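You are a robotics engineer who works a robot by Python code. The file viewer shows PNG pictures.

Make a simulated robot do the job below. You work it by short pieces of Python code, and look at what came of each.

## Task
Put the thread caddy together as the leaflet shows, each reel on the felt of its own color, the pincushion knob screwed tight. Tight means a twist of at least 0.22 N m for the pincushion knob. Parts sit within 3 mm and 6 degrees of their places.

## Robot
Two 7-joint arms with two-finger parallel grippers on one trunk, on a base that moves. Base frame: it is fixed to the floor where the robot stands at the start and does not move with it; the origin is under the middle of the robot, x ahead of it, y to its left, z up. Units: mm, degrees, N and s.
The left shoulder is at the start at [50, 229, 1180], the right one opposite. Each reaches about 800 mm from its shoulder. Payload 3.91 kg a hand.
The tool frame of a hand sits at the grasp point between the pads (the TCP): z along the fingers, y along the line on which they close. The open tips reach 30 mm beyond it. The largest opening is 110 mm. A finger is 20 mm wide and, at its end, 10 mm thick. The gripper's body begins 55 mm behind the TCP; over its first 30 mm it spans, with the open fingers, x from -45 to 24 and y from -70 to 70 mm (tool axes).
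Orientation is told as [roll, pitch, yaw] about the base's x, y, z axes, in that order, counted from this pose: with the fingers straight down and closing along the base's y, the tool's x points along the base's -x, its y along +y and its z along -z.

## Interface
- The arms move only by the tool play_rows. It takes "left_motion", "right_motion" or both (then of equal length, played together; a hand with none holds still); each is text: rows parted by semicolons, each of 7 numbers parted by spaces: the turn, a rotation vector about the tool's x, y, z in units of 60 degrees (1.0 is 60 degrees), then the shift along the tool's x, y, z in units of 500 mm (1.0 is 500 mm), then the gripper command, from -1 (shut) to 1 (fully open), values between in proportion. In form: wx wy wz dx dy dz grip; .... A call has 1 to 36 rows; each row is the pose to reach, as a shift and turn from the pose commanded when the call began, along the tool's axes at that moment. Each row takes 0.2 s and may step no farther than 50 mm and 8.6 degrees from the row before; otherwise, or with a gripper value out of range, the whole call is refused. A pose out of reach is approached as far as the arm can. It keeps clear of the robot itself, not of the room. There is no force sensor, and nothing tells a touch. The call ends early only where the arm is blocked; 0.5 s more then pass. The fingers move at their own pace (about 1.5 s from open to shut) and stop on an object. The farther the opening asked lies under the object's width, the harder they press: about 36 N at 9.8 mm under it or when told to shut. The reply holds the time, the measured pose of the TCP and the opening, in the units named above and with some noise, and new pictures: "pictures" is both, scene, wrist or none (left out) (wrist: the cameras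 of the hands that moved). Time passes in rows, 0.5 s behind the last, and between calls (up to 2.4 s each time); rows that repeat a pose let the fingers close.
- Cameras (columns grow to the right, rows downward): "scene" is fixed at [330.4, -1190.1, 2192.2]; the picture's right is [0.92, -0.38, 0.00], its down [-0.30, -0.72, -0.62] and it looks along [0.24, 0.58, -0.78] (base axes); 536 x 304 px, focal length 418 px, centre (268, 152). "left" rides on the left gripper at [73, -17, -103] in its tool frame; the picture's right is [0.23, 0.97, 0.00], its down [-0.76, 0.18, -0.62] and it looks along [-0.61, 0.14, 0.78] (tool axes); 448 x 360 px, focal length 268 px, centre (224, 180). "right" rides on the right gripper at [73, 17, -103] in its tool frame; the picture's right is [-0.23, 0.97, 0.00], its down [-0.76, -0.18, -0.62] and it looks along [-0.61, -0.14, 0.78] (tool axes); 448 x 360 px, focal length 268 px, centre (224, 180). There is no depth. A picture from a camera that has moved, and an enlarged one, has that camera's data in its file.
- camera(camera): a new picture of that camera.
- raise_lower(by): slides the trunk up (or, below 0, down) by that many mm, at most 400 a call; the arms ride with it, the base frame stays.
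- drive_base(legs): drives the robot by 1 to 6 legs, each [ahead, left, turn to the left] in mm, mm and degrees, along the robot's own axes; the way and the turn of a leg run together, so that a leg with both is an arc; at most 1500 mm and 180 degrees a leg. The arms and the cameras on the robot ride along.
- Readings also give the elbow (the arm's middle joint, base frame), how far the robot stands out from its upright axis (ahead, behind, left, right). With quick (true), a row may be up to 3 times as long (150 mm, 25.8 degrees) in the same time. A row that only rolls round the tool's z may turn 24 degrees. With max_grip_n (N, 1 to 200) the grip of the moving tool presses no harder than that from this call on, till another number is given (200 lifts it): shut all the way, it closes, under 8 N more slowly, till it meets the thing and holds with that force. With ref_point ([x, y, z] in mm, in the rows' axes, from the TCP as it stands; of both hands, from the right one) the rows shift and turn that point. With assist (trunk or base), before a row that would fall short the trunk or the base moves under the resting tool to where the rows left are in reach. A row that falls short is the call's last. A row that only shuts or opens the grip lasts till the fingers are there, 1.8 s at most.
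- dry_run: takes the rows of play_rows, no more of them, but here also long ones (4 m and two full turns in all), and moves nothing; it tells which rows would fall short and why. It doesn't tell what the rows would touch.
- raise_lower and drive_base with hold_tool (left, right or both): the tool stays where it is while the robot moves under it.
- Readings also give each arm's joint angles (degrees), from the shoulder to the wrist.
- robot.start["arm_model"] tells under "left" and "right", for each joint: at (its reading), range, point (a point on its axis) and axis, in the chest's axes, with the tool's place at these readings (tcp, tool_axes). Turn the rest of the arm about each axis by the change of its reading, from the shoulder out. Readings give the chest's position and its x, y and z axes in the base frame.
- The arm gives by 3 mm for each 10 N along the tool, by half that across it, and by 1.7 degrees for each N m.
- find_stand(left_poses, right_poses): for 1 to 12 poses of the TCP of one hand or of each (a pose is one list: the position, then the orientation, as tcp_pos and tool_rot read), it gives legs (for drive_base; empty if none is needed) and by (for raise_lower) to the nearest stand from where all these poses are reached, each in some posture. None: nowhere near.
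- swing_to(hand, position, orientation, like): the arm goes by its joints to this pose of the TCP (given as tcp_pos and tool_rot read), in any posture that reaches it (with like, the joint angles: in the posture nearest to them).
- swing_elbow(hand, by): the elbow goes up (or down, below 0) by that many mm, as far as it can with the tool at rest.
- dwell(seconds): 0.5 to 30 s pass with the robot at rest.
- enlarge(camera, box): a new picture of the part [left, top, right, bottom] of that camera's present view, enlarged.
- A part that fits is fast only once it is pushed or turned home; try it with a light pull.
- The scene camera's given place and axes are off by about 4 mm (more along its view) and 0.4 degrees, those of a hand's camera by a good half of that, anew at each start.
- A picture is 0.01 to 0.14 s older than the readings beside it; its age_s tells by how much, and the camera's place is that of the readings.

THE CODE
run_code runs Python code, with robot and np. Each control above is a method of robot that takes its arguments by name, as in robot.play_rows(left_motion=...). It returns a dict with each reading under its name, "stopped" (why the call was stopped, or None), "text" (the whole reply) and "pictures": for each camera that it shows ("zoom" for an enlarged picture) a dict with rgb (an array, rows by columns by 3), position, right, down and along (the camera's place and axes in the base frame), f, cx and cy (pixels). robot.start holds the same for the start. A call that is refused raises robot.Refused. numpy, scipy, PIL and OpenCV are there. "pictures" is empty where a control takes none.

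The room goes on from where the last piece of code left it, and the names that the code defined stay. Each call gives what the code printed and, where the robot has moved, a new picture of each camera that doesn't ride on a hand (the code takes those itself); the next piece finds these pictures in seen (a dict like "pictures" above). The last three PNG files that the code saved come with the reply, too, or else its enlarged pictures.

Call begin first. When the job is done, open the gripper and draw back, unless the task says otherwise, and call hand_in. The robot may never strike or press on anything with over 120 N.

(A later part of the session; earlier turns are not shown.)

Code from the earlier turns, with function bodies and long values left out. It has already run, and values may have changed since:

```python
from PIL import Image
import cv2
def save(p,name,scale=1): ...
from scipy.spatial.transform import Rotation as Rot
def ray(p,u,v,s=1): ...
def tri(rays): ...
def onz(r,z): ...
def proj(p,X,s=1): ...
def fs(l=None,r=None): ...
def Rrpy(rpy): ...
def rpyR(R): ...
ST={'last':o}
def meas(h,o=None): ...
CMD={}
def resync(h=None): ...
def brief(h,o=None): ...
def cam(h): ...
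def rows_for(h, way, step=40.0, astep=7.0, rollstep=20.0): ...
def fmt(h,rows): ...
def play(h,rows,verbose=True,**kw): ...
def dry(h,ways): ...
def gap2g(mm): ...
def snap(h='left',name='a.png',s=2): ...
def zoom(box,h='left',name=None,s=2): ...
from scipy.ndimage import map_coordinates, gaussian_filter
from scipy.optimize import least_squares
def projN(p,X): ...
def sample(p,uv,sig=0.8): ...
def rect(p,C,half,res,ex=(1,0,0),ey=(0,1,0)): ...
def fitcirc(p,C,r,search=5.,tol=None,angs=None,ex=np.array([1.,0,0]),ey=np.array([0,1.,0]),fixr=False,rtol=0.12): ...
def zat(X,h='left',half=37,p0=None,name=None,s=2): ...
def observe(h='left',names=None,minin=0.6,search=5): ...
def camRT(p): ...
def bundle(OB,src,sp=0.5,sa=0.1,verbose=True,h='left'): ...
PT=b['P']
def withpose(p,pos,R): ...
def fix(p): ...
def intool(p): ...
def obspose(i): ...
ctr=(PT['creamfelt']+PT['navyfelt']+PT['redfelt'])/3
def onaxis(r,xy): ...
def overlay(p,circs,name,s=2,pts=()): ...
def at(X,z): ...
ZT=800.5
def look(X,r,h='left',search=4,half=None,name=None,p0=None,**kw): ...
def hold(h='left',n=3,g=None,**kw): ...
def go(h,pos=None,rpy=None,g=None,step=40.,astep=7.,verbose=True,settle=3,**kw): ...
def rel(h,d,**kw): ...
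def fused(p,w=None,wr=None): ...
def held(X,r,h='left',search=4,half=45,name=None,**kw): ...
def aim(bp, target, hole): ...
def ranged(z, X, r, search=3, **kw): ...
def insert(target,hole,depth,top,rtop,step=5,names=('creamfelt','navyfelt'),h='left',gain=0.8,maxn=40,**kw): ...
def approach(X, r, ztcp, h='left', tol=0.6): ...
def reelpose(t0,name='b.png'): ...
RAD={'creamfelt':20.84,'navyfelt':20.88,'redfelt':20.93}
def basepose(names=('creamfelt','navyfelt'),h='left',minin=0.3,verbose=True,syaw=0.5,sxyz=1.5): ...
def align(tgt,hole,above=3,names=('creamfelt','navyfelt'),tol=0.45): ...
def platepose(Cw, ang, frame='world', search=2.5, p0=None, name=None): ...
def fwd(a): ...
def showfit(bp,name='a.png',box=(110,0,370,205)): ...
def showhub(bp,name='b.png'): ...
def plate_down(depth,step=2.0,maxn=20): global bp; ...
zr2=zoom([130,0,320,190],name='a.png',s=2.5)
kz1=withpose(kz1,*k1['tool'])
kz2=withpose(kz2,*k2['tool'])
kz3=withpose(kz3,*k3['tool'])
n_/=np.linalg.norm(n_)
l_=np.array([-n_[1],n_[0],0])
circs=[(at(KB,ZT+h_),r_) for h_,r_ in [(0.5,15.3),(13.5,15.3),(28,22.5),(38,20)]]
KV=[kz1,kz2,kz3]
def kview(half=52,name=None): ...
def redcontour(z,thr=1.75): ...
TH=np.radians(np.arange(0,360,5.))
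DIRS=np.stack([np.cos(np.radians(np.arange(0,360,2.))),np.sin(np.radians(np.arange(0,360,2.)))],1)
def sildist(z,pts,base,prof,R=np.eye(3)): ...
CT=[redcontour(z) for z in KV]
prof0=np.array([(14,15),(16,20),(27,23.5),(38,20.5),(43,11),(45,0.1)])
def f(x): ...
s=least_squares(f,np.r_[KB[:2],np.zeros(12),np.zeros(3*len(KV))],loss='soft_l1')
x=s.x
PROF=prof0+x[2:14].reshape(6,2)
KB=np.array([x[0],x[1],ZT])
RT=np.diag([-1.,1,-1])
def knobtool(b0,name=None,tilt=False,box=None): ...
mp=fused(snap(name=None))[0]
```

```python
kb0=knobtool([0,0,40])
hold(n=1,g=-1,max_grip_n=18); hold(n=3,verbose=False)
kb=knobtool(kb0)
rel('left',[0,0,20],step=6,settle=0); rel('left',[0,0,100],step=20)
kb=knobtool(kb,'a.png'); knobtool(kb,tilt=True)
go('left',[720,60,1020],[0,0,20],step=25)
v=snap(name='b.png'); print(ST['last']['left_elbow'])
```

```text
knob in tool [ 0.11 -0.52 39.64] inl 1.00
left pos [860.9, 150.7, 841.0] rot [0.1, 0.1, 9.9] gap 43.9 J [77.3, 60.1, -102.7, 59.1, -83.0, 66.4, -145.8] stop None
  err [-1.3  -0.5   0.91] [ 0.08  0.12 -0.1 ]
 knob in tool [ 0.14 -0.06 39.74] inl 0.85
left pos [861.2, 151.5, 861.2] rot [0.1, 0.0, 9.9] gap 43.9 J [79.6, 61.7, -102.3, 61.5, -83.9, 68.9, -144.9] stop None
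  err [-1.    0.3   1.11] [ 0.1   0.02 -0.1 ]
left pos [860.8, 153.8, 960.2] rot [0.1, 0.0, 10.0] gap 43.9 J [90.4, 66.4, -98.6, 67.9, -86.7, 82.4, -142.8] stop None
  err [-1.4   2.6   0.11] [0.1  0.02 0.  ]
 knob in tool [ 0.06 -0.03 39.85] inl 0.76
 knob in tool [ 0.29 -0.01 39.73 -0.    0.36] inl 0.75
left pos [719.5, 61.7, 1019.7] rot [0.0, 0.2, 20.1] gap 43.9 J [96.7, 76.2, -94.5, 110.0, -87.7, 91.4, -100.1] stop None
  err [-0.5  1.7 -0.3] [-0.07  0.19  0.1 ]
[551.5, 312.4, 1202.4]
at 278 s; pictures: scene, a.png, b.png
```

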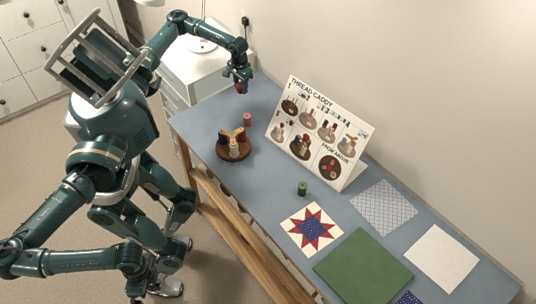

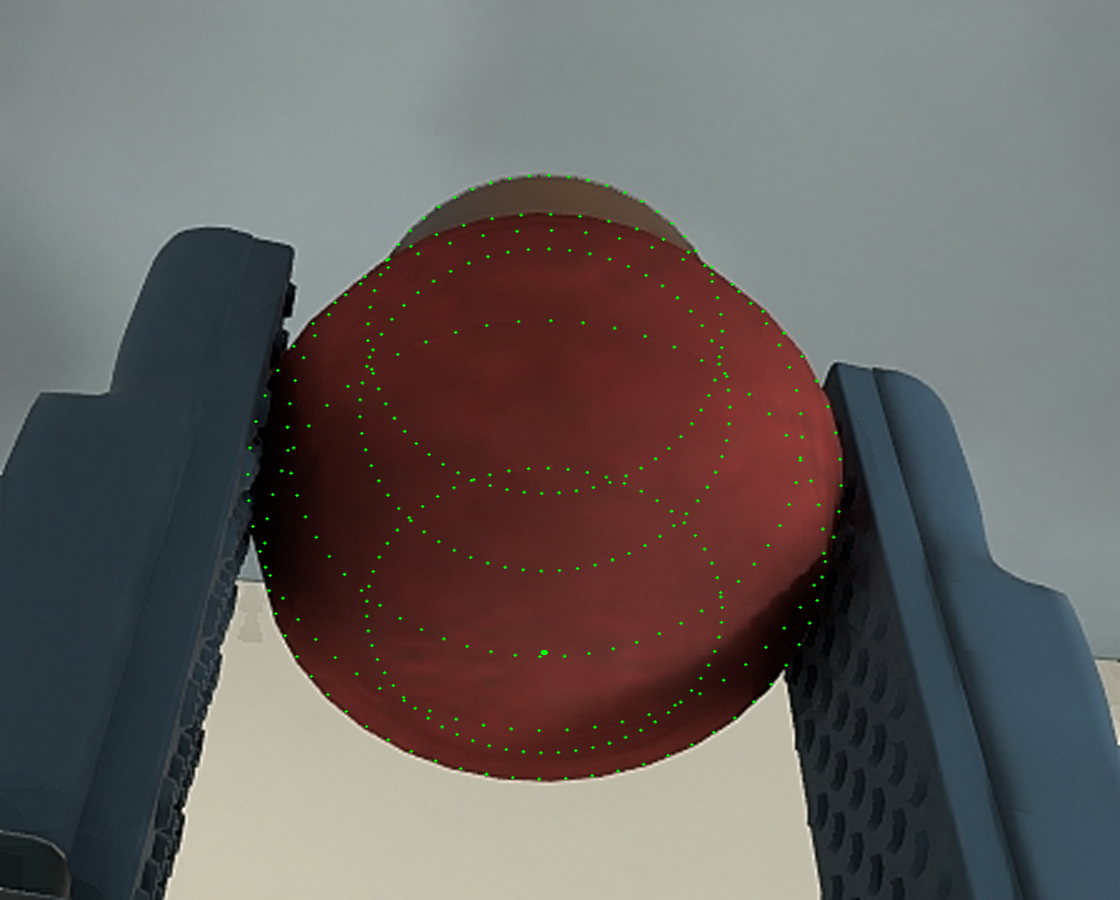

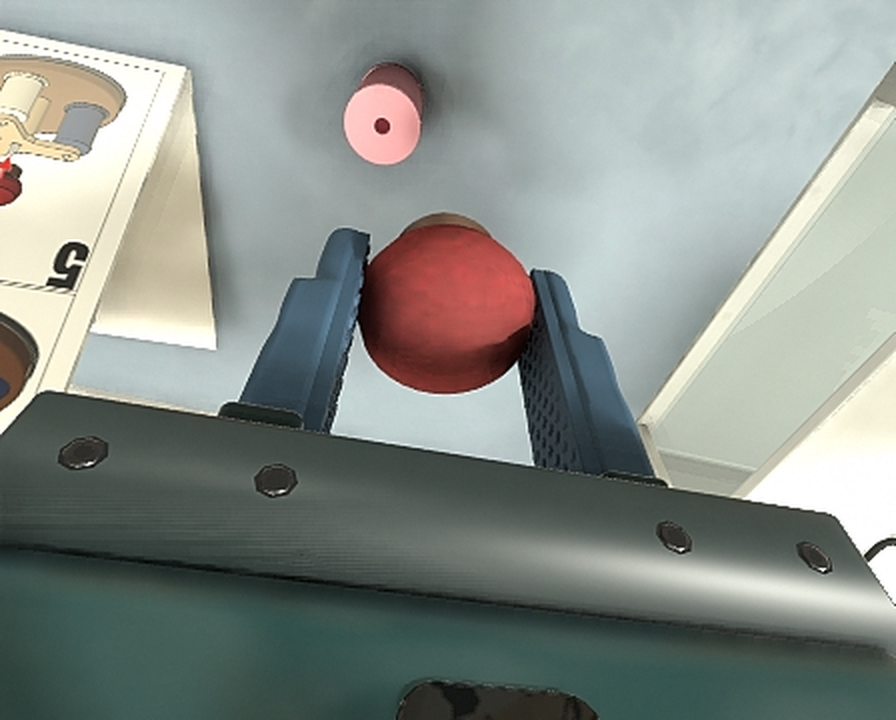

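```python
go('left',[626,-76,1000],[0,0,20],step=25)
go('left',None,[0,0,135]); go('left',None,[0,0,250]); print(ST['last']['left_elbow']); print(ST['last']['text'])
v=snap()
```

```text
left pos [625.8, -75.2, 998.5] rot [0.0, 0.2, 20.1] gap 43.9 J [95.7, 56.1, -97.3, 122.2, -88.5, 86.1, -68.1] stop None
  err [-0.2  0.8 -1.5] [-0.07  0.19  0.1 ]
left pos [624.7, -74.6, 1000.5] rot [0.2, 0.1, 135.2] gap 43.9 J [96.4, 56.1, -97.5, 122.6, -88.2, 86.0, 47.2] stop None
  err [-1.3  1.4  0.5] [-0.21  0.07  0.2 ]
left pos [624.8, -75.1, 1001.2] rot [0.1, 0.1, -109.8] gap 43.9 J [97.2, 56.0, -98.6, 122.7, -88.2, 85.7, 162.4] stop None
  err [-1.2  0.9  1.2] [ 0.06 -0.13  0.2 ]
[615.8, 223.8, 1212.4]
time_s: 288.5
left_tcp_pos: [624.8, -75.1, 1001.2]
left_tool_rot: [0.1, 0.1, -109.8]
left_finger_gap: 43.9
left_joint angles: [97.2, 56.0, -98.6, 122.7, -88.2, 85.7, 162.4]
left_elbow: [615.8, 223.8, 1212.4]
right_tcp_pos: [181.4, -638.4, 1019.7]
right_tool_rot: [0.0, 0.0, -25.7]
right_finger_gap: 109.9
right_joint angles: [85.5, 117.7, -83.4, 125.4, -86.8, 90.8, -172.3]
right_elbow: [-93.2, -525.8, 1205.2]
left joints allow a turn about the tool's z of: [330.0, -10.0]
trunk travel left (down, up): [-411.0, 92.0]
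robot x, y, heading: [191.3, -98.4, -25.9]
stands out: [436.0, 295.0, 537.0, 569.0]
chest position: [194.0, -98.6, 1191.7]
chest axes: [[0.8996, -0.4367, 0.0], [0.4367, 0.8996, 0.0], [0.0, 0.0, 1.0]]
at 289 s; pictures: scene, a.png
```

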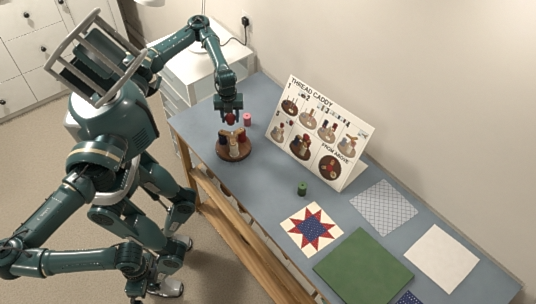

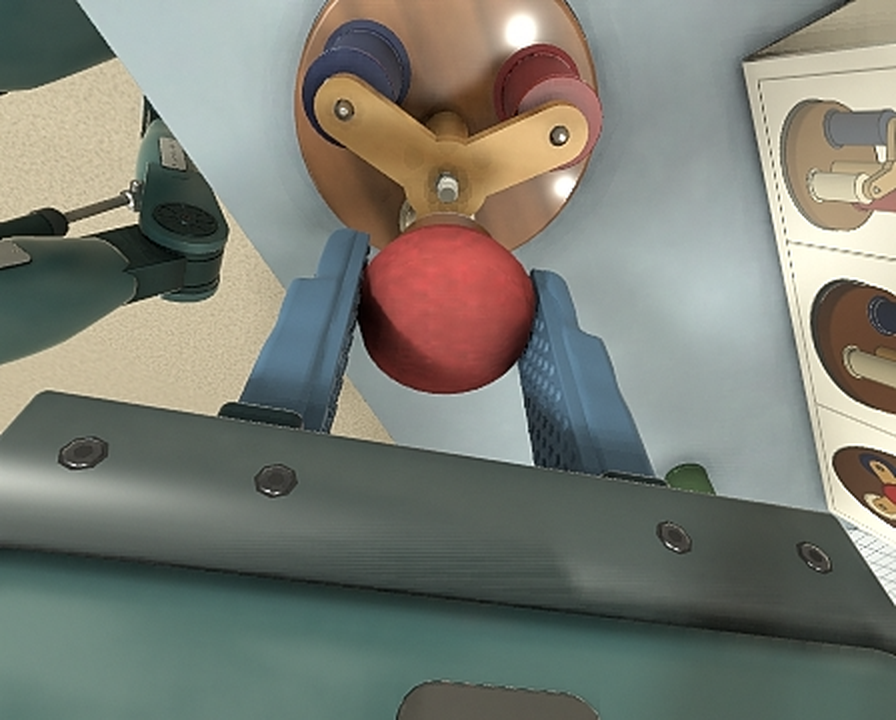

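```python
go('left',[626.5,-76.5,985],step=10)
zr3=fix(zoom([130,0,320,150])); Zs=[fix(zr2),zr3]
pins={'cream':PT['creamfelt'],'navy':PT['navyfelt'],'red':PT['redfelt']}
M=[]
for i,Z in enumerate(Zs):
    for n,X,r in [('post',PT['post'],3.02)]+[(k+'hole',at(P,892.6),3.85) for k,P in pins.items()]+[(k+'felt',P,RAD[k+'felt']) for k,P in pins.items()]:
        u,v_=proj(Z,X)
        if not (5<u<443 and 5<v_<355): continue
        c=fitcirc(Z,X,r,2.5,rtol=0.04)
        if c and c['inl']>0.45 and abs(c['r']/r-1)<0.04: M.append((i,n,ray(Z,*c['uv']))); print(i,n,c['C']-X,'%.2f %.2f'%(c['r'],c['inl']))
def holes(x):
    Rz=Rot.from_euler('z',x[3],degrees=True).as_matrix()
    return {k+'hole':at(ctr,892.6)+x[:3]+Rz@(at(P,0)-at(ctr,0)) for k,P in pins.items()}
def f(x):
    P=dict(PT); P.update(holes(x)); D=x[4:].reshape(2,4); e=[]
    for i,n,(o,d) in M:
        Rz=Rot.from_euler('z',D[i,3],degrees=True).as_matrix()
        e+=list(np.cross(ctr+D[i,:3]+Rz@(P[n]-ctr)-o,d)/0.05)
    return np.r_[e,D[:,:3].ravel()/1,D[:,3]/0.3]
s=least_squares(f,np.zeros(12),loss='soft_l1'); print(s.x,abs(s.fun[:-8]).max()*0.05)
PT.update(holes(s.x)); RAD.update({k+'hole':3.85 for k in pins})
save(zr3,'a.png',2.5)
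```

```text
left pos [626.0, -75.3, 986.1] rot [0.2, 0.1, -110.0] gap 43.9 J [95.3, 55.8, -99.6, 122.4, -90.5, 84.1, 162.3] stop None
  err [-0.5  1.2  1.1] [ 0.03 -0.22 -0.  ]
0 post [-0.08  0.14  0.  ] 2.96 0.96
0 creamhole [-0.78 -0.48  0.  ] 3.84 0.91
0 navyhole [-1.01 -0.37  0.  ] 3.79 0.69
0 redhole [-0.8  -0.22  0.  ] 3.80 0.64
0 creamfelt [-0.35 -0.03  0.  ] 20.96 0.53
0 navyfelt [-0.45  0.05  0.  ] 20.89 0.64
1 navyhole [-0.72 -0.36  0.  ] 3.84 0.73
1 redhole [-0.37 -0.29  0.  ] 3.83 0.91
1 navyfelt [-0.    0.16  0.  ] 20.89 0.59
1 redfelt [ 0.21 -0.08  0.  ] 20.96 0.61
[-0.56 -0.39 -0.19  0.17 -0.5  -0.06  0.61 -0.02  0.07  0.24  0.9  -0.1 ] 0.10291365857624157
at 290 s; pictures: scene, a.png
```

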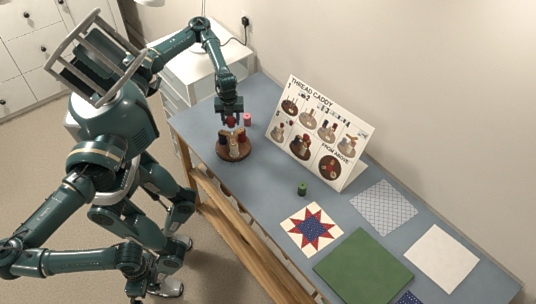

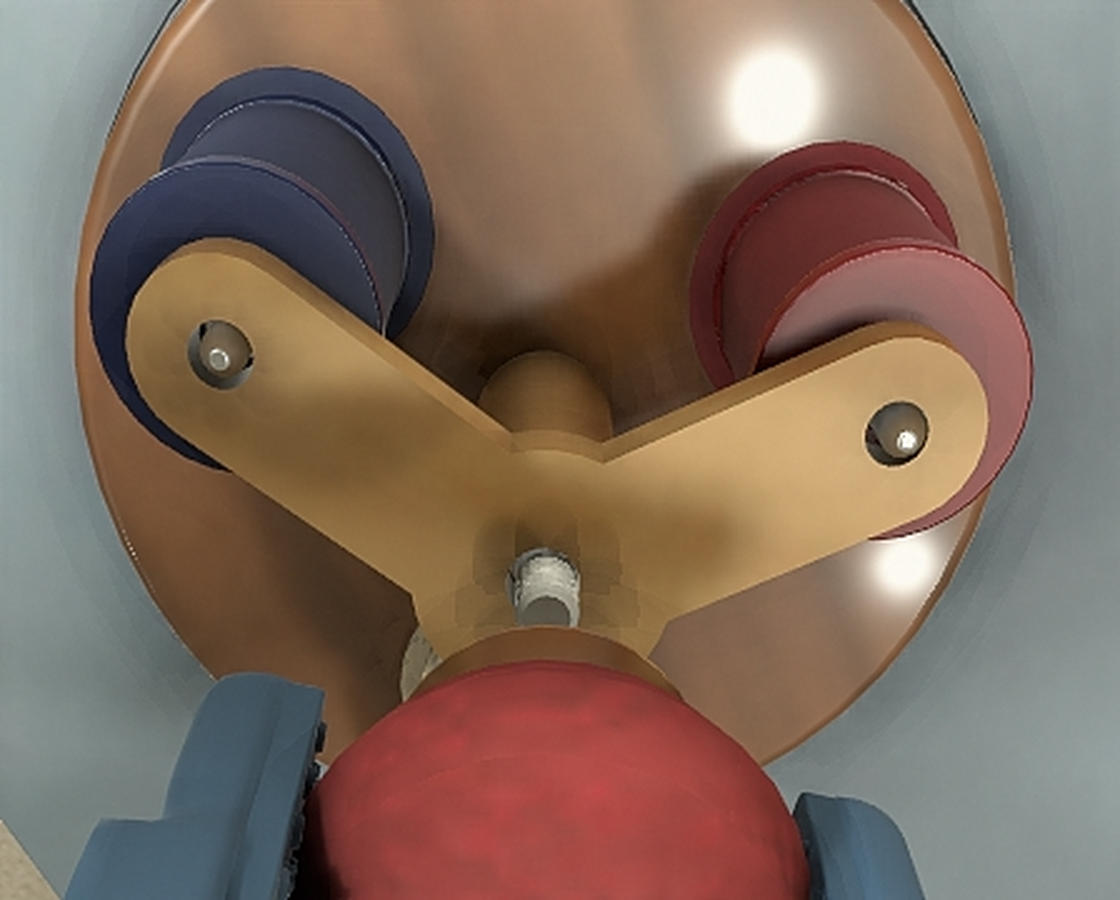

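```python
BASE=np.zeros(4)
def Wb(X,B=None):
    B=BASE if B is None else B
    return ctr+B[:3]+Rot.from_euler('z',B[3],degrees=True).as_matrix()@(np.array(X)-ctr)
def caddy(verbose=True,search=2.5,syaw=1.0):
    p0=cam('left'); p0['tcp']=meas('left'); p0['cmd']=CMD['left']; p0['h']='left'; q0=fix(p0); tp,tR=q0['tool']; M=[]
    for k in pins:
        loc=tR.T@(Wb(pins[k])-tp)
        if loc[0]<-12: continue   # behind the knob, hidden
        for n in (k+'hole',k+'felt'):
            r=RAD[n]; c,z=look(Wb(PT[n]),r,p0=p0,search=search,rtol=0.03)
            if c and c['inl']>0.42 and abs(c['r']/r-1)<0.025: M.append((n,ray(z,*c['uv']),round(float(c['inl']),2)))
    def f(x):
        e=[np.cross(Wb(PT[n],x)-o,d)/(0.05 if 'hole' in n else 0.08) for n,(o,d),_ in M]
        return np.r_[np.concatenate(e) if e else [],(x[:3]-BASE[:3])/np.array([1.5,1.5,1.0]),(x[3]-BASE[3])/syaw]
    s=least_squares(f,BASE.copy(),loss='soft_l1'); x=s.x
    if verbose: print(' caddy',x,[(n,i) for n,_,i in M],'res %.1f'%(abs(s.fun[:-4]).max() if M else -1))
    return dict(d=x[:3],yaw=x[3],tp=tp,tR=tR,q0=q0,n=len(M))
kb=knobtool(kb); khole=kb+[0,0,0.7]
bp=caddy(); d=aim(bp,PT['post'],khole); print(d)
rel('left',[d[0],d[1],d[2]+3],step=8)
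for i in range(4):
    bp=caddy(); d=aim(bp,PT['post'],khole); print(d)
    if np.hypot(*d[:2])<0.4: break
    rel('left',[0.7*d[0],0.7*d[1],0],verbose=False)
v=snap()
```

```text
knob in tool [ 0.29 -0.15 39.57] inl 0.83
 caddy [ 0.04  0.27  0.91 -0.07] [('navyhole', 0.87), ('navyfelt', 0.59), ('redhole', 1.0), ('redfelt', 0.58)] res 0.2
[  0.06  -0.48 -40.49]
left pos [626.0, -76.4, 947.4] rot [0.3, 0.1, -110.0] gap 43.9 J [91.2, 55.0, -103.1, 121.4, -96.0, 79.3, 162.8] stop None
  err [-0.56  0.58 -0.11] [-0.01 -0.32 -0.  ]
 caddy [ 0.33 -0.18  0.4  -0.13] [('navyhole', 0.91), ('navyfelt', 0.61), ('redhole', 1.0), ('redfelt', 0.61)] res 1.1
[ 0.21 -0.33 -2.4 ]
at 291 s; pictures: scene, a.png
```

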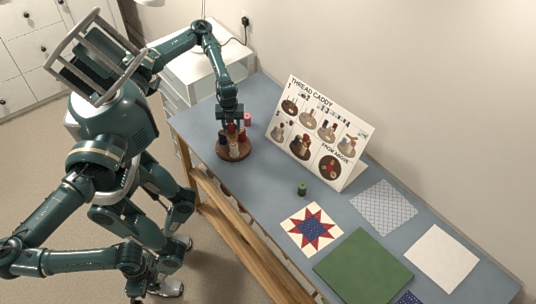

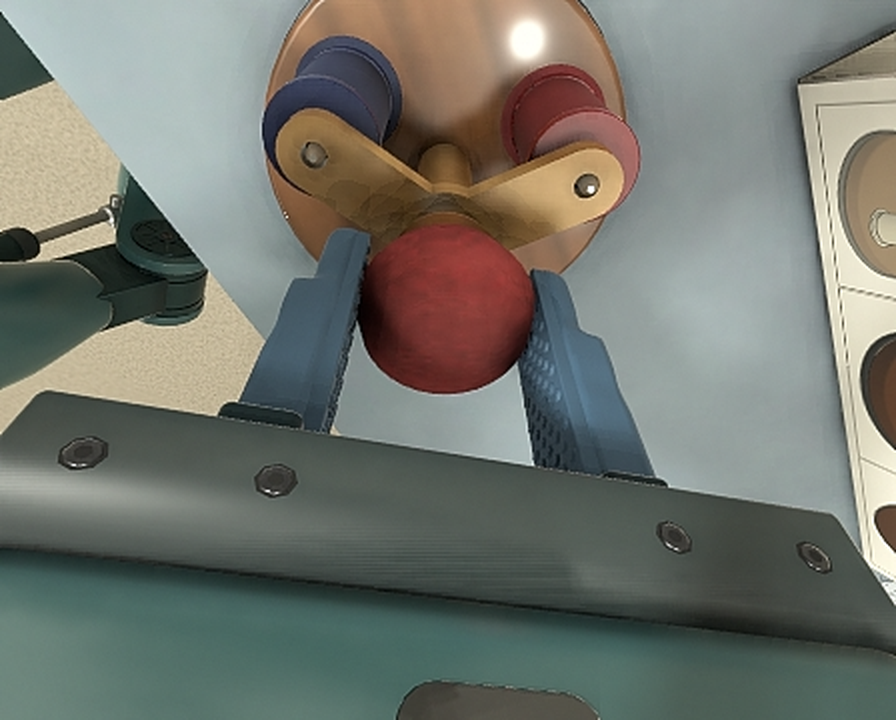

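```python
kb=np.array([0.15,-0.08,39.75]); khole=kb+[0,0,0.7]
LOG=[]
def status(tag='',k=True):
    bp=caddy(verbose=False); kk=knobtool_q() if k else kb
    d=aim(bp,PT['post'],khole); yawc=rpyR(CMD['left'][1])[2]; yawm=rpyR(bp['tR'])[2]
    print(tag,'depth %.2f lat'%d[2],d[:2],'cmdz+depth %.2f'%(CMD['left'][0][2]+d[2]),'base',bp['d'],'%.2f'%bp['yaw'],'n',bp['n'],'yaw %.1f err %.2f'%(yawc,(yawm-yawc+180)%360-180),'knob',kk,'gap',ST['last']['left_finger_gap'])
    LOG.append((yawc,d.copy(),CMD['left'][0].copy(),bp['yaw'])); return bp,d
import io,contextlib
def knobtool_q(name=None):
    with contextlib.redirect_stdout(io.StringIO()): return knobtool(kb,name)
bp,d=status(); off0=CMD['left'][0][2]+d[2]
for i in range(9):
    rel('left',[0.5*d[0],0.5*d[1],-1.2],verbose=False)
    bp,d=status()
    if off0-(CMD['left'][0][2]+d[2])>2.0: break
knobtool_q('a.png')
```

```text
depth -2.22 lat [ 0.18 -0.17] cmdz+depth 945.29 base [ 0.33 -0.18  0.4 ] -0.13 n 4 yaw -110.0 err -0.02 knob [ 0.34 -0.08 39.6 ] gap 43.9
 depth -1.13 lat [ 0.2  -0.23] cmdz+depth 945.17 base [-0.12 -0.08  0.73] -0.13 n 4 yaw -110.0 err -0.01 knob [ 0.38 -0.13 39.49] gap 43.9
 depth -0.03 lat [ 0.21 -0.18] cmdz+depth 945.08 base [ 0.31 -0.49 -0.49] -0.18 n 4 yaw -110.0 err -0.04 knob [ 0.33 -0.09 39.57] gap 43.9
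 depth 1.00 lat [0.47 0.69] cmdz+depth 944.90 base [-0.98 -0.3  -0.59] -0.08 n 4 yaw -110.0 err 0.02 knob [ 0.34 -0.09 39.52] gap 43.9
 depth 2.12 lat [-0.31  0.87] cmdz+depth 944.83 base [-0.1   0.35 -0.96] -0.06 n 4 yaw -110.0 err 0.05 knob [ 0.3  -0.1  39.63] gap 43.9
 depth 2.17 lat [0.6  0.52] cmdz+depth 943.68 base [-0.23  0.46  0.51] -0.03 n 4 yaw -110.0 err 0.08 knob [ 0.35 -0.14 39.54] gap 43.9
 depth 4.42 lat [ 0.17 -0.33] cmdz+depth 944.73 base [0.4  0.51 0.07] -0.16 n 4 yaw -110.0 err -0.03 knob [ 0.4  -0.12 39.52] gap 43.9
 depth 6.12 lat [-0.15  0.28] cmdz+depth 945.22 base [0.22 0.03 0.19] -0.06 n 4 yaw -110.0 err 0.04 knob [ 0.3  -0.08 39.7 ] gap 43.9
 depth 6.01 lat [-0.2   0.27] cmdz+depth 943.92 base [0.27 0.01 0.19] -0.06 n 4 yaw -110.0 err 0.04 knob [ 0.31 -0.09 39.71] gap 43.9
 depth 7.21 lat [-0.05  0.28] cmdz+depth 943.92 base [0.44 0.6  0.2 ] -0.08 n 4 yaw -110.0 err 0.02 knob [ 0.42 -0.12 39.63] gap 44.1
at 299 s; pictures: scene, a.png
```

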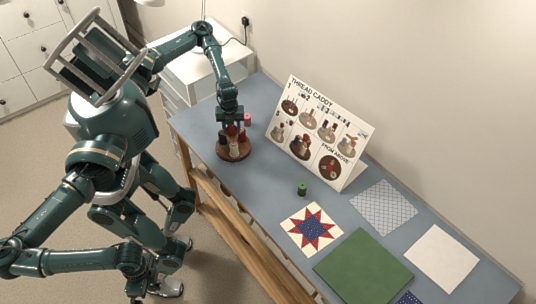

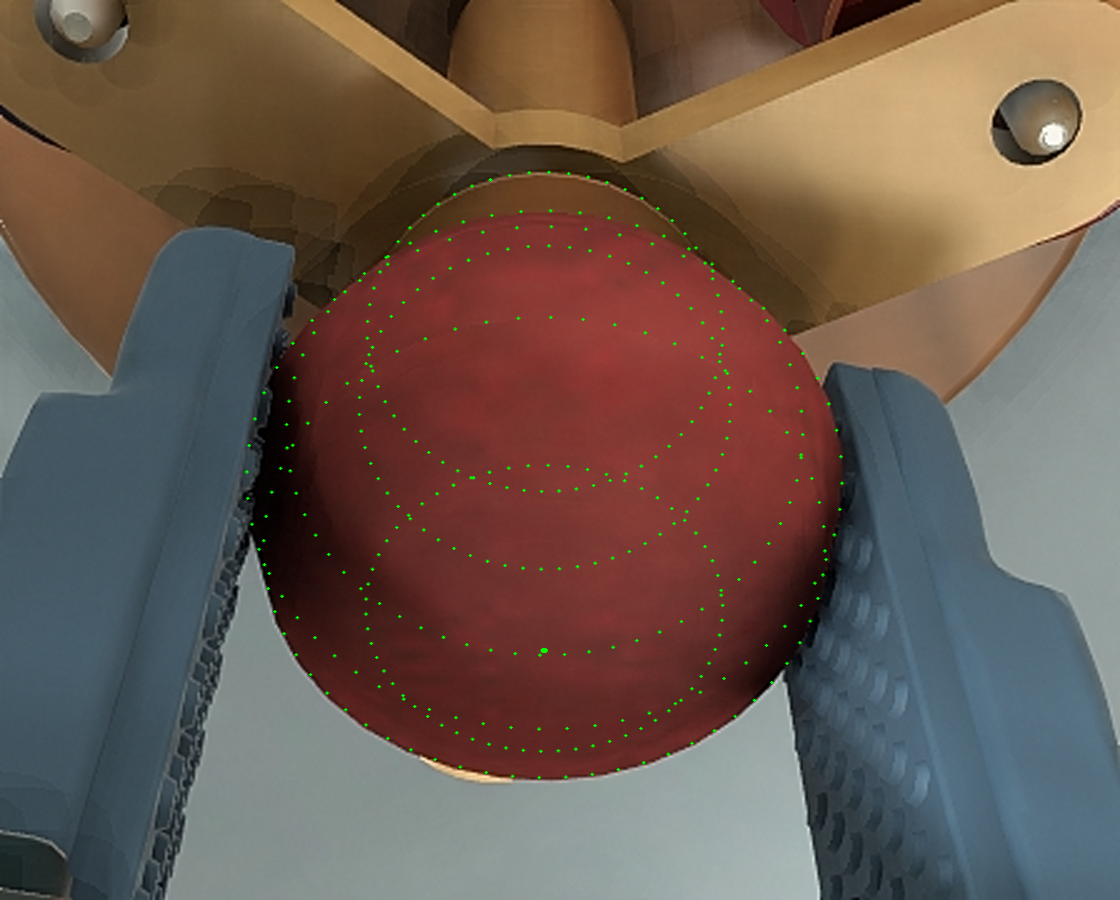

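```python
for i in range(3):
    rel('left',[0.5*d[0],0.5*d[1],-1.0],verbose=False)
    bp,d=status()
    if 944.9-(CMD['left'][0][2]+d[2])>2.4: break
knobtool_q('a.png')
```

```text
depth 7.20 lat [-0.08  0.28] cmdz+depth 942.91 base [0.4  0.59 0.22] -0.08 n 4 yaw -110.0 err 0.01 knob [ 0.4  -0.14 39.67] gap 44.1
 depth 7.24 lat [-0.08  0.29] cmdz+depth 941.94 base [0.42 0.57 0.23] -0.10 n 4 yaw -110.0 err 0.01 knob [ 0.44 -0.15 39.59] gap 44.1
at 301 s; pictures: scene, a.png
```

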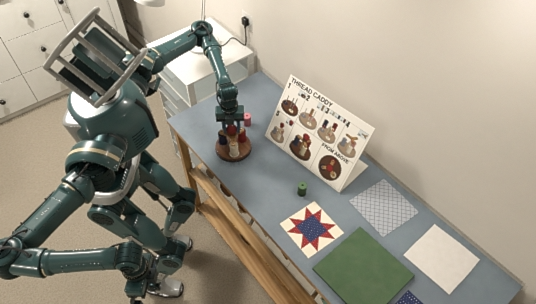

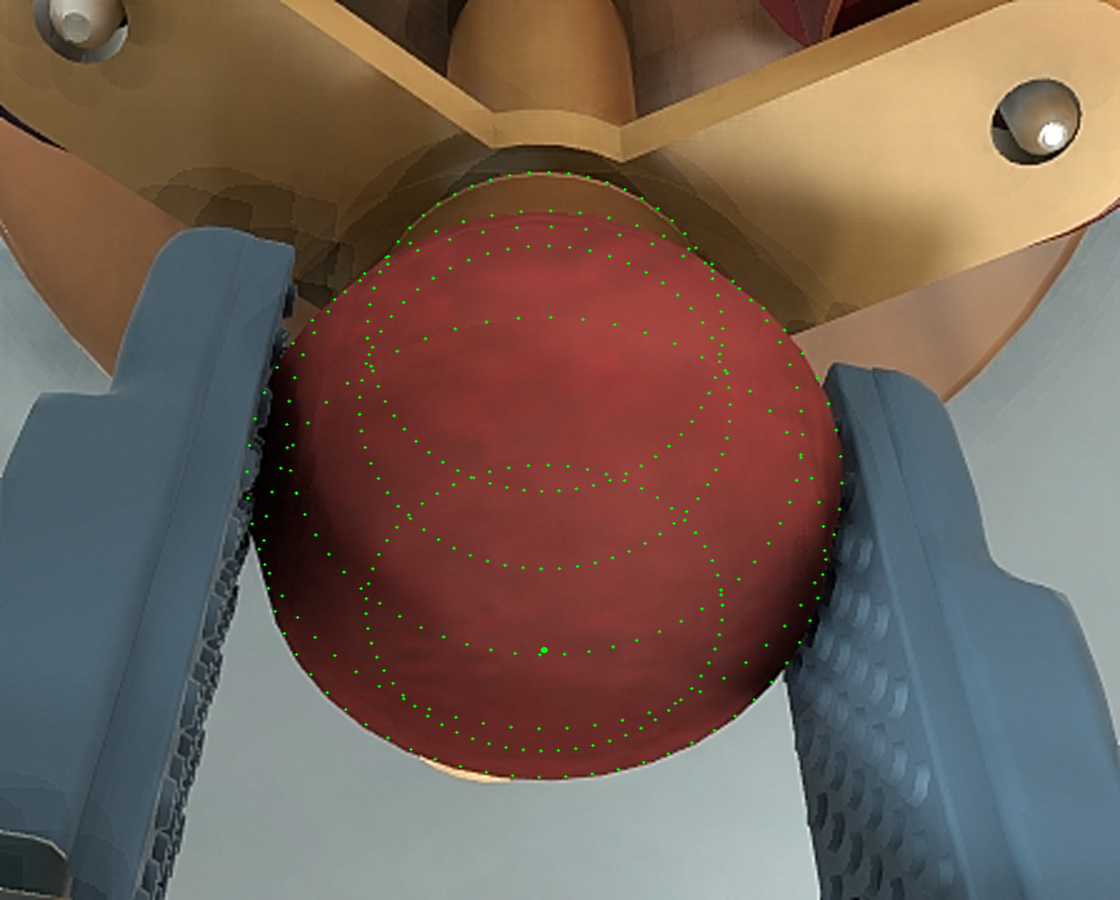

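```python
def turn(a,dz=0,dxy=(0,0),astep=6.,settle=2):
    p,R=CMD['left']; R2=R@Rot.from_euler('z',a,degrees=True).as_matrix()   # +a about the tool's z = clockwise from above
    return go('left',p+np.array([dxy[0],dxy[1],dz]),R2,astep=astep,verbose=False,settle=settle)
def screw(n,a=30,press=2.3):
    global bp,d
    for i in range(n):
        defl=944.9-(CMD['left'][0][2]+d[2])
        turn(a,dz=float(np.clip(defl-press,-0.8,0.8)),dxy=0.4*np.clip(d[:2],-1,1))
        bp,d=status()
        yerr=(rpyR(bp['tR'])[2]-rpyR(CMD['left'][1])[2]+180)%360-180
        if abs(bp['yaw']-BASE[3])>1.0 or yerr>0.6 or np.hypot(*d[:2])>2 or bp['n']<2 or ST['last']['stopped']: print('halt'); break
screw(5)
knobtool_q('a.png'); brief('left')
```

```text
depth 7.36 lat [0.03 0.31] cmdz+depth 942.73 base [0.54 0.32 0.21] -0.03 n 4 yaw -140.0 err 0.24 knob [ 0.27 -0.06 39.67] gap 44.1
 depth 8.16 lat [0.22 0.12] cmdz+depth 943.39 base [ 1.05  0.71 -0.1 ] 0.13 n 1 yaw -170.0 err -0.12 knob [ 0.3  -0.09 39.46] gap 43.5
halt
left pos [626.4, -75.6, 936.8] rot [0.2, 0.2, -170.1] gap 43.5 J [91.1, 54.6, -105.2, 120.9, -97.2, 77.3, 102.8] stop None
at 304 s; pictures: scene, a.png
```

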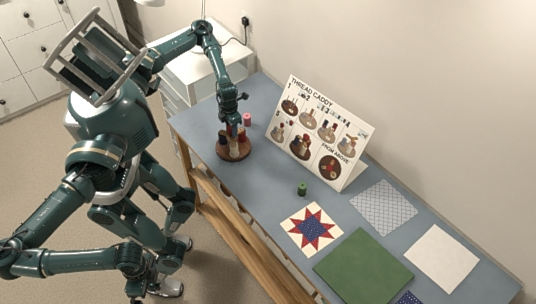

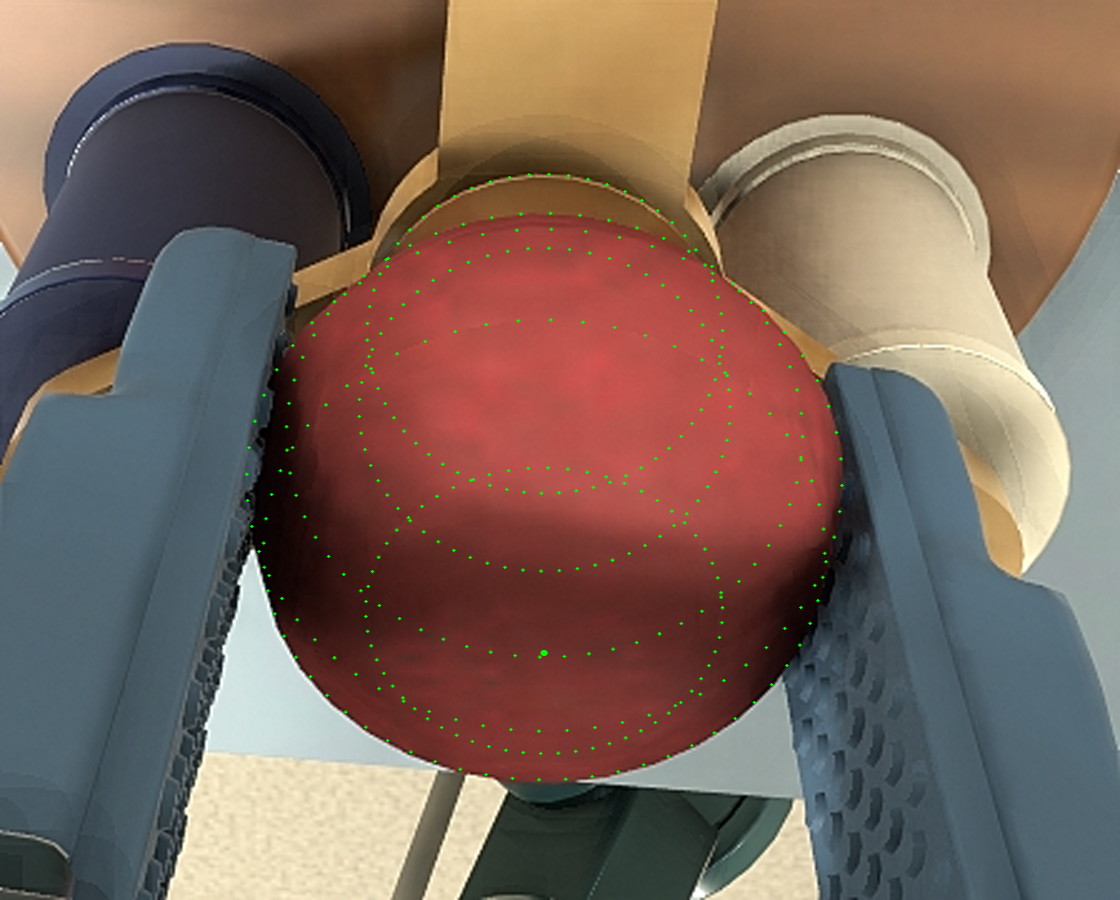

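```python
def caddy(verbose=True,search=2.5,syaw=1.0):
    p0=cam('left'); p0['tcp']=meas('left'); p0['cmd']=CMD['left']; p0['h']='left'; q0=fix(p0); tp,tR=q0['tool']; M=[]
    for k in pins:
        loc=tR.T@(Wb(pins[k])-tp)
        for n in (k+'hole',k+'felt'):
            if loc[0]<(-12 if 'hole' in n else -32): continue
            r=RAD[n]; c,z=look(Wb(PT[n]),r,p0=p0,search=search,rtol=0.02)
            if c and c['inl']>(0.5 if 'hole' in n else 0.3) and abs(c['r']/r-1)<0.02: M.append((n,ray(z,*c['uv']),round(float(c['inl']),2)))
    def f(x):
        e=[np.cross(Wb(PT[n],x)-o,d)/(0.05 if 'hole' in n else (0.08 if i>0.5 else 0.2)) for n,(o,d),i in M]
        return np.r_[np.concatenate(e) if e else [],(x[:3]-BASE[:3])/np.array([1.5,1.5,1.0]),(x[3]-BASE[3])/syaw]
    s=least_squares(f,BASE.copy(),loss='soft_l1'); x=s.x
    if verbose: print(' caddy',x,[(n,i) for n,_,i in M],'res %.1f'%(abs(s.fun[:-4]).max() if M else -1))
    return dict(d=x[:3],yaw=x[3],tp=tp,tR=tR,q0=q0,n=len(M))
_s=np.r_[0,np.cumsum(np.linalg.norm(np.diff(PROF[::-1],axis=0),axis=1))]
SS=np.arange(5,30,0.2); HH=np.interp(SS,_s,PROF[::-1,0]); RR=np.interp(SS,_s,PROF[::-1,1]); AA=np.arange(-180,180,0.5)
def ktex(b=None):
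    z=intool(zoom([175,105,275,200])); b=kb if b is None else b
    a=np.radians(AA); X=np.stack([RR[:,None]*np.cos(a),RR[:,None]*np.sin(a),-HH[:,None]+0*a],-1)+b
    t=np.log(sample(z,projN(z,X),0.8)[...,0]+5); t=np.nan_to_num(t,nan=np.nanmean(t))
    hp=gaussian_filter(t,(1.5,3),mode=('nearest','wrap'))-gaussian_filter(t,(6,12),mode=('nearest','wrap'))
    nrm=np.cross(np.gradient(X,axis=0),np.gradient(X,axis=1)); nrm/=np.linalg.norm(nrm,axis=-1,keepdims=True)
    vw=np.array(z['position'])-X; vw/=np.linalg.norm(vw,axis=-1,keepdims=True); vis=abs((nrm*vw).sum(-1))*(np.sign((nrm*vw).sum(-1))==np.sign((nrm*vw).sum(-1)[0,360]))
    return np.clip(hp,-0.03,0.03)*(vis>0.45)*(abs(X[...,1])<19)
def kslip(t0,t1):
    c=np.fft.irfft(np.fft.rfft(t1,axis=1)*np.conj(np.fft.rfft(t0,axis=1)),axis=1).sum(0)/np.sqrt((t0**2).sum()*(t1**2).sum())
    k=c.argmax(); a,b_,e=c[k-1],c[k],c[(k+1)%len(c)]; off=0.5*(a-e)/(a-2*b_+e)
    return round(float(((k+off)*0.5+180)%360-180),2),round(float(b_),2)
T0=ktex()
def screw(n,a=30,press=2.3):
    global bp,d
    for i in range(n):
        defl=944.9-(CMD['left'][0][2]+d[2])
        turn(a,dz=float(np.clip(defl-press,-0.8,0.8)),dxy=0.4*np.clip(d[:2],-1,1))
        bp,d=status(); sl=kslip(T0,ktex()); print('      slip',sl)
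        yerr=(rpyR(bp['tR'])[2]-rpyR(CMD['left'][1])[2]+180)%360-180
        if abs(bp['yaw']-BASE[3])>1.0 or yerr>0.6 or np.hypot(*d[:2])>2 or bp['n']<1 or ST['last']['stopped'] or (abs(sl[0])>3 and sl[1]>0.25): print('halt'); break
screw(4)
T1=ktex(); Image.fromarray(np.clip(128+np.vstack([T0,T1])*4000,0,255).astype(np.uint8)).save('b.png')
knobtool_q('a.png'); brief('left')
```

```text
depth 8.02 lat [0.16 0.  ] cmdz+depth 942.46 base [0.53 0.28 1.05] -0.06 n 3 yaw 160.0 err 0.08 knob [ 0.34 -0.17 39.21] gap 43.4
      slip (-0.51, 0.64)
 depth 8.08 lat [ 0.11 -0.05] cmdz+depth 942.65 base [-0.01  0.59  1.04] -0.03 n 4 yaw 130.0 err 0.17 knob [ 0.3  -0.08 39.22] gap 43.4
      slip (-0.53, 0.52)
 depth 8.25 lat [ 0.02 -0.14] cmdz+depth 942.77 base [0.54 0.36 0.81] -0.07 n 4 yaw 100.0 err 0.14 knob [ 0.38 -0.13 39.09] gap 43.4
      slip (-0.75, 0.58)
 depth 8.28 lat [-0.04 -0.12] cmdz+depth 942.63 base [0.86 0.72 0.5 ] -0.04 n 3 yaw 70.0 err -0.09 knob [ 0.38 -0.1  39.08] gap 43.4
      slip (-0.56, 0.6)
left pos [626.6, -74.6, 938.0] rot [-0.2, 0.2, 69.9] gap 43.4 J [92.7, 54.1, -108.1, 120.4, -96.9, 75.3, -17.2] stop None
at 310 s; pictures: scene, b.png, a.png
```

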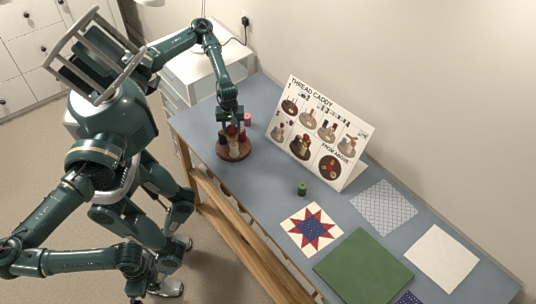

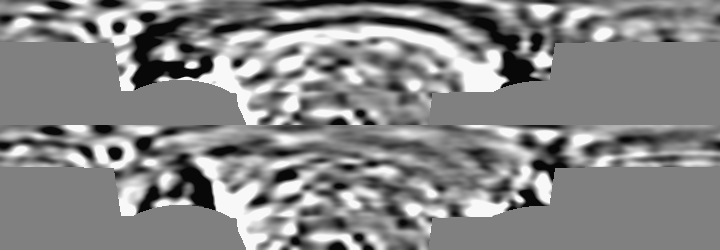

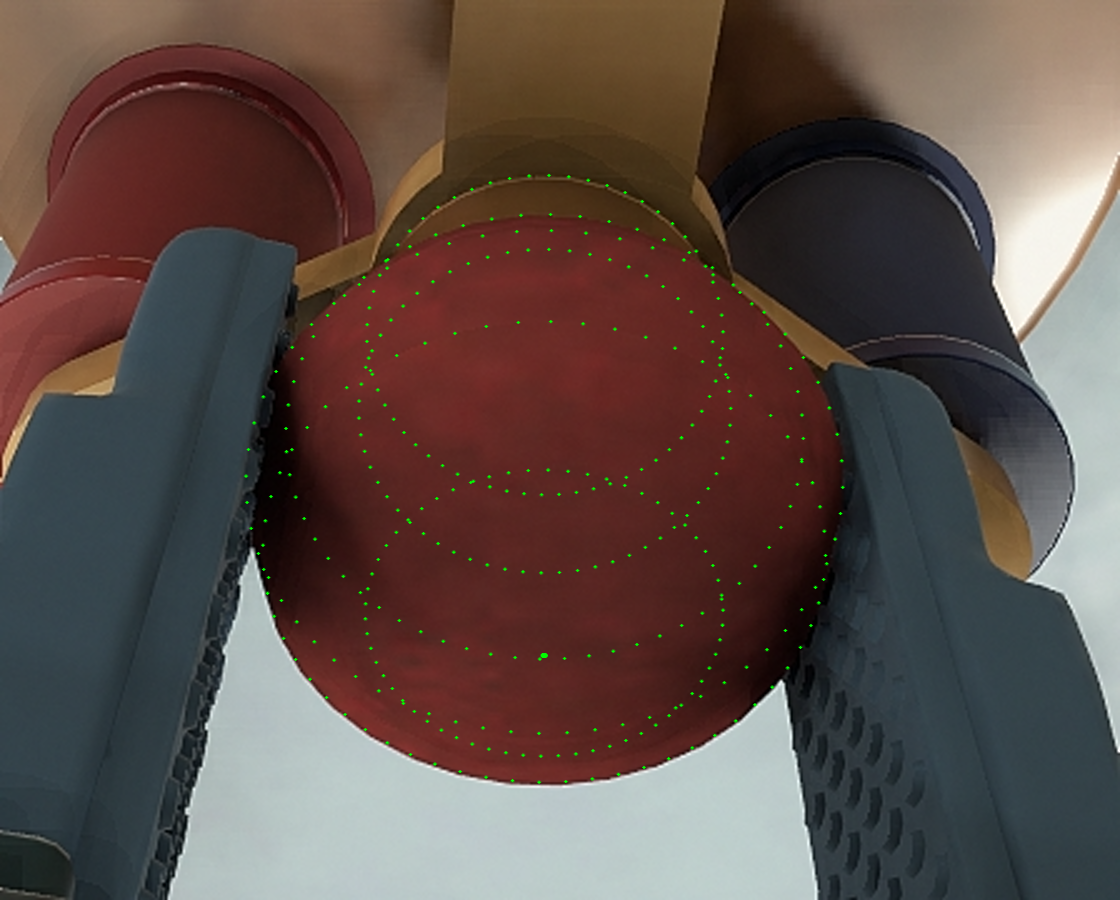

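```python
screw(4,a=34,press=2.0)
knobtool_q('a.png'); brief('left')
```

```text
depth 8.68 lat [-0.28 -0.24] cmdz+depth 943.30 base [-0.34  0.66  1.16] 0.02 n 4 yaw 36.0 err 0.01 knob [ 0.42 -0.13 38.89] gap 43.4
      slip (-1.01, 0.51)
 depth 8.72 lat [-0.38 -0.06] cmdz+depth 942.95 base [ 0.11 -0.01  0.11] -0.05 n 4 yaw 2.0 err -0.14 knob [ 0.33 -0.13 39.1 ] gap 43.4
      slip (-0.57, 0.57)
 depth 8.57 lat [-0.33  0.12] cmdz+depth 942.74 base [-0.53  0.13 -0.17] -0.12 n 4 yaw -32.0 err -0.20 knob [ 0.29 -0.08 39.1 ] gap 43.5
      slip (-1.14, 0.52)
 depth 9.12 lat [-0.14  0.16] cmdz+depth 943.45 base [-0.48  0.19 -0.12] -0.01 n 4 yaw -66.0 err -0.01 knob [ 0.32 -0.08 38.88] gap 43.5
      slip (-1.58, 0.48)
left pos [625.5, -75.6, 935.6] rot [0.1, -0.2, -65.9] gap 43.5 J [92.4, 54.1, -107.9, 120.5, -97.2, 75.4, -153.0] stop None
at 317 s; pictures: scene, a.png
```

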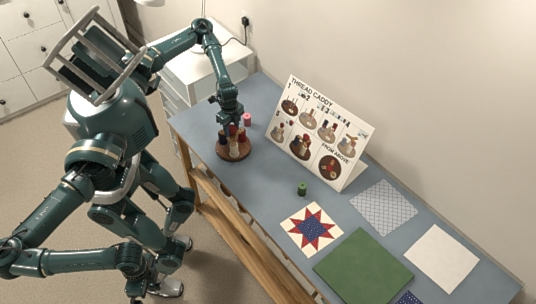

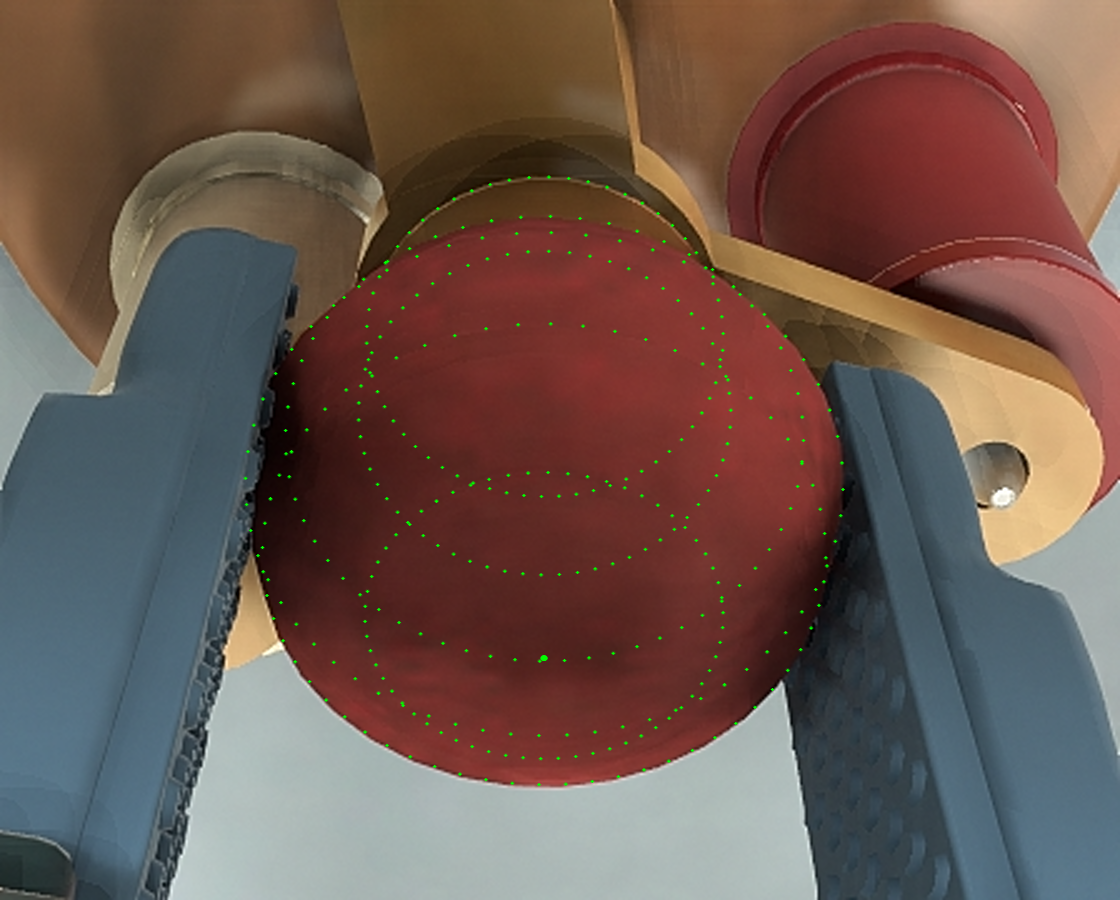

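```python
def regrip(yaw=250,force=18,press=1.5):
    global kb,khole,T0,bp,d
    defl=944.9-(CMD['left'][0][2]+d[2]); zref=944.9-(khole[2]-40.45)*0
    rel('left',[0,0,max(0,min(defl,3))*0.8],verbose=False,settle=1)
    hold(n=3,g=gap2g(62),verbose=False)
    kb=knobtool(kb)
    y0=rpyR(CMD['left'][1])[2]; y0=y0+360 if y0<-90 else y0
    tot=yaw-y0
    for k in range(2): turn(-tot/2,astep=8,settle=0 if k==0 else 3)
    for i in range(4):
        kb=knobtool([0,0,40])
        if np.hypot(*kb[:2])<0.5 and abs(kb[2]-39.75)<1.0: break
        rel('left',0.8*CMD['left'][1]@(kb-[0,0,39.75]),verbose=False)
    khole=kb+[0,0,0.7]; bp,d=status('open')
    hold(n=1,g=-1,max_grip_n=force,verbose=False); hold(n=2,verbose=False)
    kb=knobtool(kb); khole=kb+[0,0,0.7]; bp,d=status('shut')
def status(tag='',k=True):
    global khole
    bp=caddy(verbose=False); kk=knobtool_q()
    d=aim(bp,PT['post'],[0.15,-0.08,40.45]); yawc=rpyR(CMD['left'][1])[2]; yawm=rpyR(bp['tR'])[2]
    true=d[2]+(kk[2]-39.75)
    print(tag,'depth %.2f lat'%true,d[:2],'defl %.2f'%(944.9-(CMD['left'][0][2]+d[2])),'base',bp['d'],'%.2f'%bp['yaw'],'n',bp['n'],'yaw %.1f err %.2f'%(yawc,(yawm-yawc+180)%360-180),'knob',kk,'gap',ST['last']['left_finger_gap'])
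    LOG.append((yawc,true,CMD['left'][0].copy(),bp['yaw'])); return bp,d
regrip(); T0=ktex(); brief('left')
screw(7,a=45,press=1.5)
knobtool_q('a.png'); brief('left')
```

```text
knob in tool [ 0.02 -0.09 38.68] inl 0.98
 knob in tool [-0.66  0.02 38.51] inl 0.99
 knob in tool [ 0.39  0.07 39.62] inl 0.98
open depth 8.22 lat [0.17 0.2 ] defl 0.05 base [-0.21  0.86 -0.28] -0.07 n 4 yaw -110.0 err -0.07 knob [ 0.42  0.07 39.6 ] gap 61.6
 knob in tool [ 0.45 -0.15 39.53] inl 0.88
shut depth 8.15 lat [-0.07  0.23] defl 0.07 base [-0.24  0.89 -0.3 ] -0.08 n 4 yaw -110.0 err -0.06 knob [ 0.4  -0.13 39.56] gap 44.8
left pos [626.0, -75.0, 935.9] rot [0.0, 0.0, -110.0] gap 44.8 J [78.0, 55.5, -89.9, 120.8, -101.0, 85.1, 161.6] stop None
 depth 8.24 lat [0.12 0.21] defl 0.84 base [ 0.04  0.17 -0.19] -0.14 n 3 yaw -155.0 err 0.03 knob [ 0.33 -0.12 39.61] gap 44.8
      slip (-0.06, 0.63)
 depth 8.41 lat [0.27 0.03] defl 1.22 base [ 0.7  -0.08  0.25] -0.02 n 3 yaw 160.0 err -0.06 knob [ 0.41 -0.2  39.51] gap 44.8
      slip (0.11, 0.61)
 depth 8.59 lat [ 0.21 -0.16] defl 1.33 base [0.49 0.88 0.07] -0.09 n 4 yaw 115.0 err -0.18 knob [ 0.38 -0.12 39.52] gap 44.8
      slip (-0.01, 0.65)
 depth 8.43 lat [ 0.   -0.21] defl 1.81 base [ 0.49  0.35 -0.4 ] -0.09 n 3 yaw 70.0 err 0.02 knob [ 0.31 -0.14 39.67] gap 44.8
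      slip (0.16, 0.73)
 depth 8.71 lat [-0.24 -0.23] defl 0.81 base [0.04 0.66 0.16] -0.11 n 4 yaw 25.0 err -0.08 knob [ 0.53 -0.18 39.25] gap 44.8
      slip (-0.06, 0.59)
 depth 9.06 lat [-0.28 -0.01] defl 1.39 base [ 0.2   0.51 -0.51] -0.06 n 4 yaw -20.0 err -0.10 knob [ 0.39 -0.06 39.5 ] gap 44.8
      slip (0.24, 0.67)
 depth 9.43 lat [-0.16  0.28] defl 1.18 base [0.04 0.52 0.21] 0.03 n 3 yaw -65.0 err -0.22 knob [ 0.31 -0.14 39.54] gap 44.8
      slip (0.15, 0.69)
left pos [626.9, -76.1, 935.5] rot [-0.1, -0.3, -65.2] gap 44.8 J [88.6, 55.0, -102.6, 120.8, -97.9, 78.3, -152.7] stop None
at 345 s; pictures: scene, a.png
```

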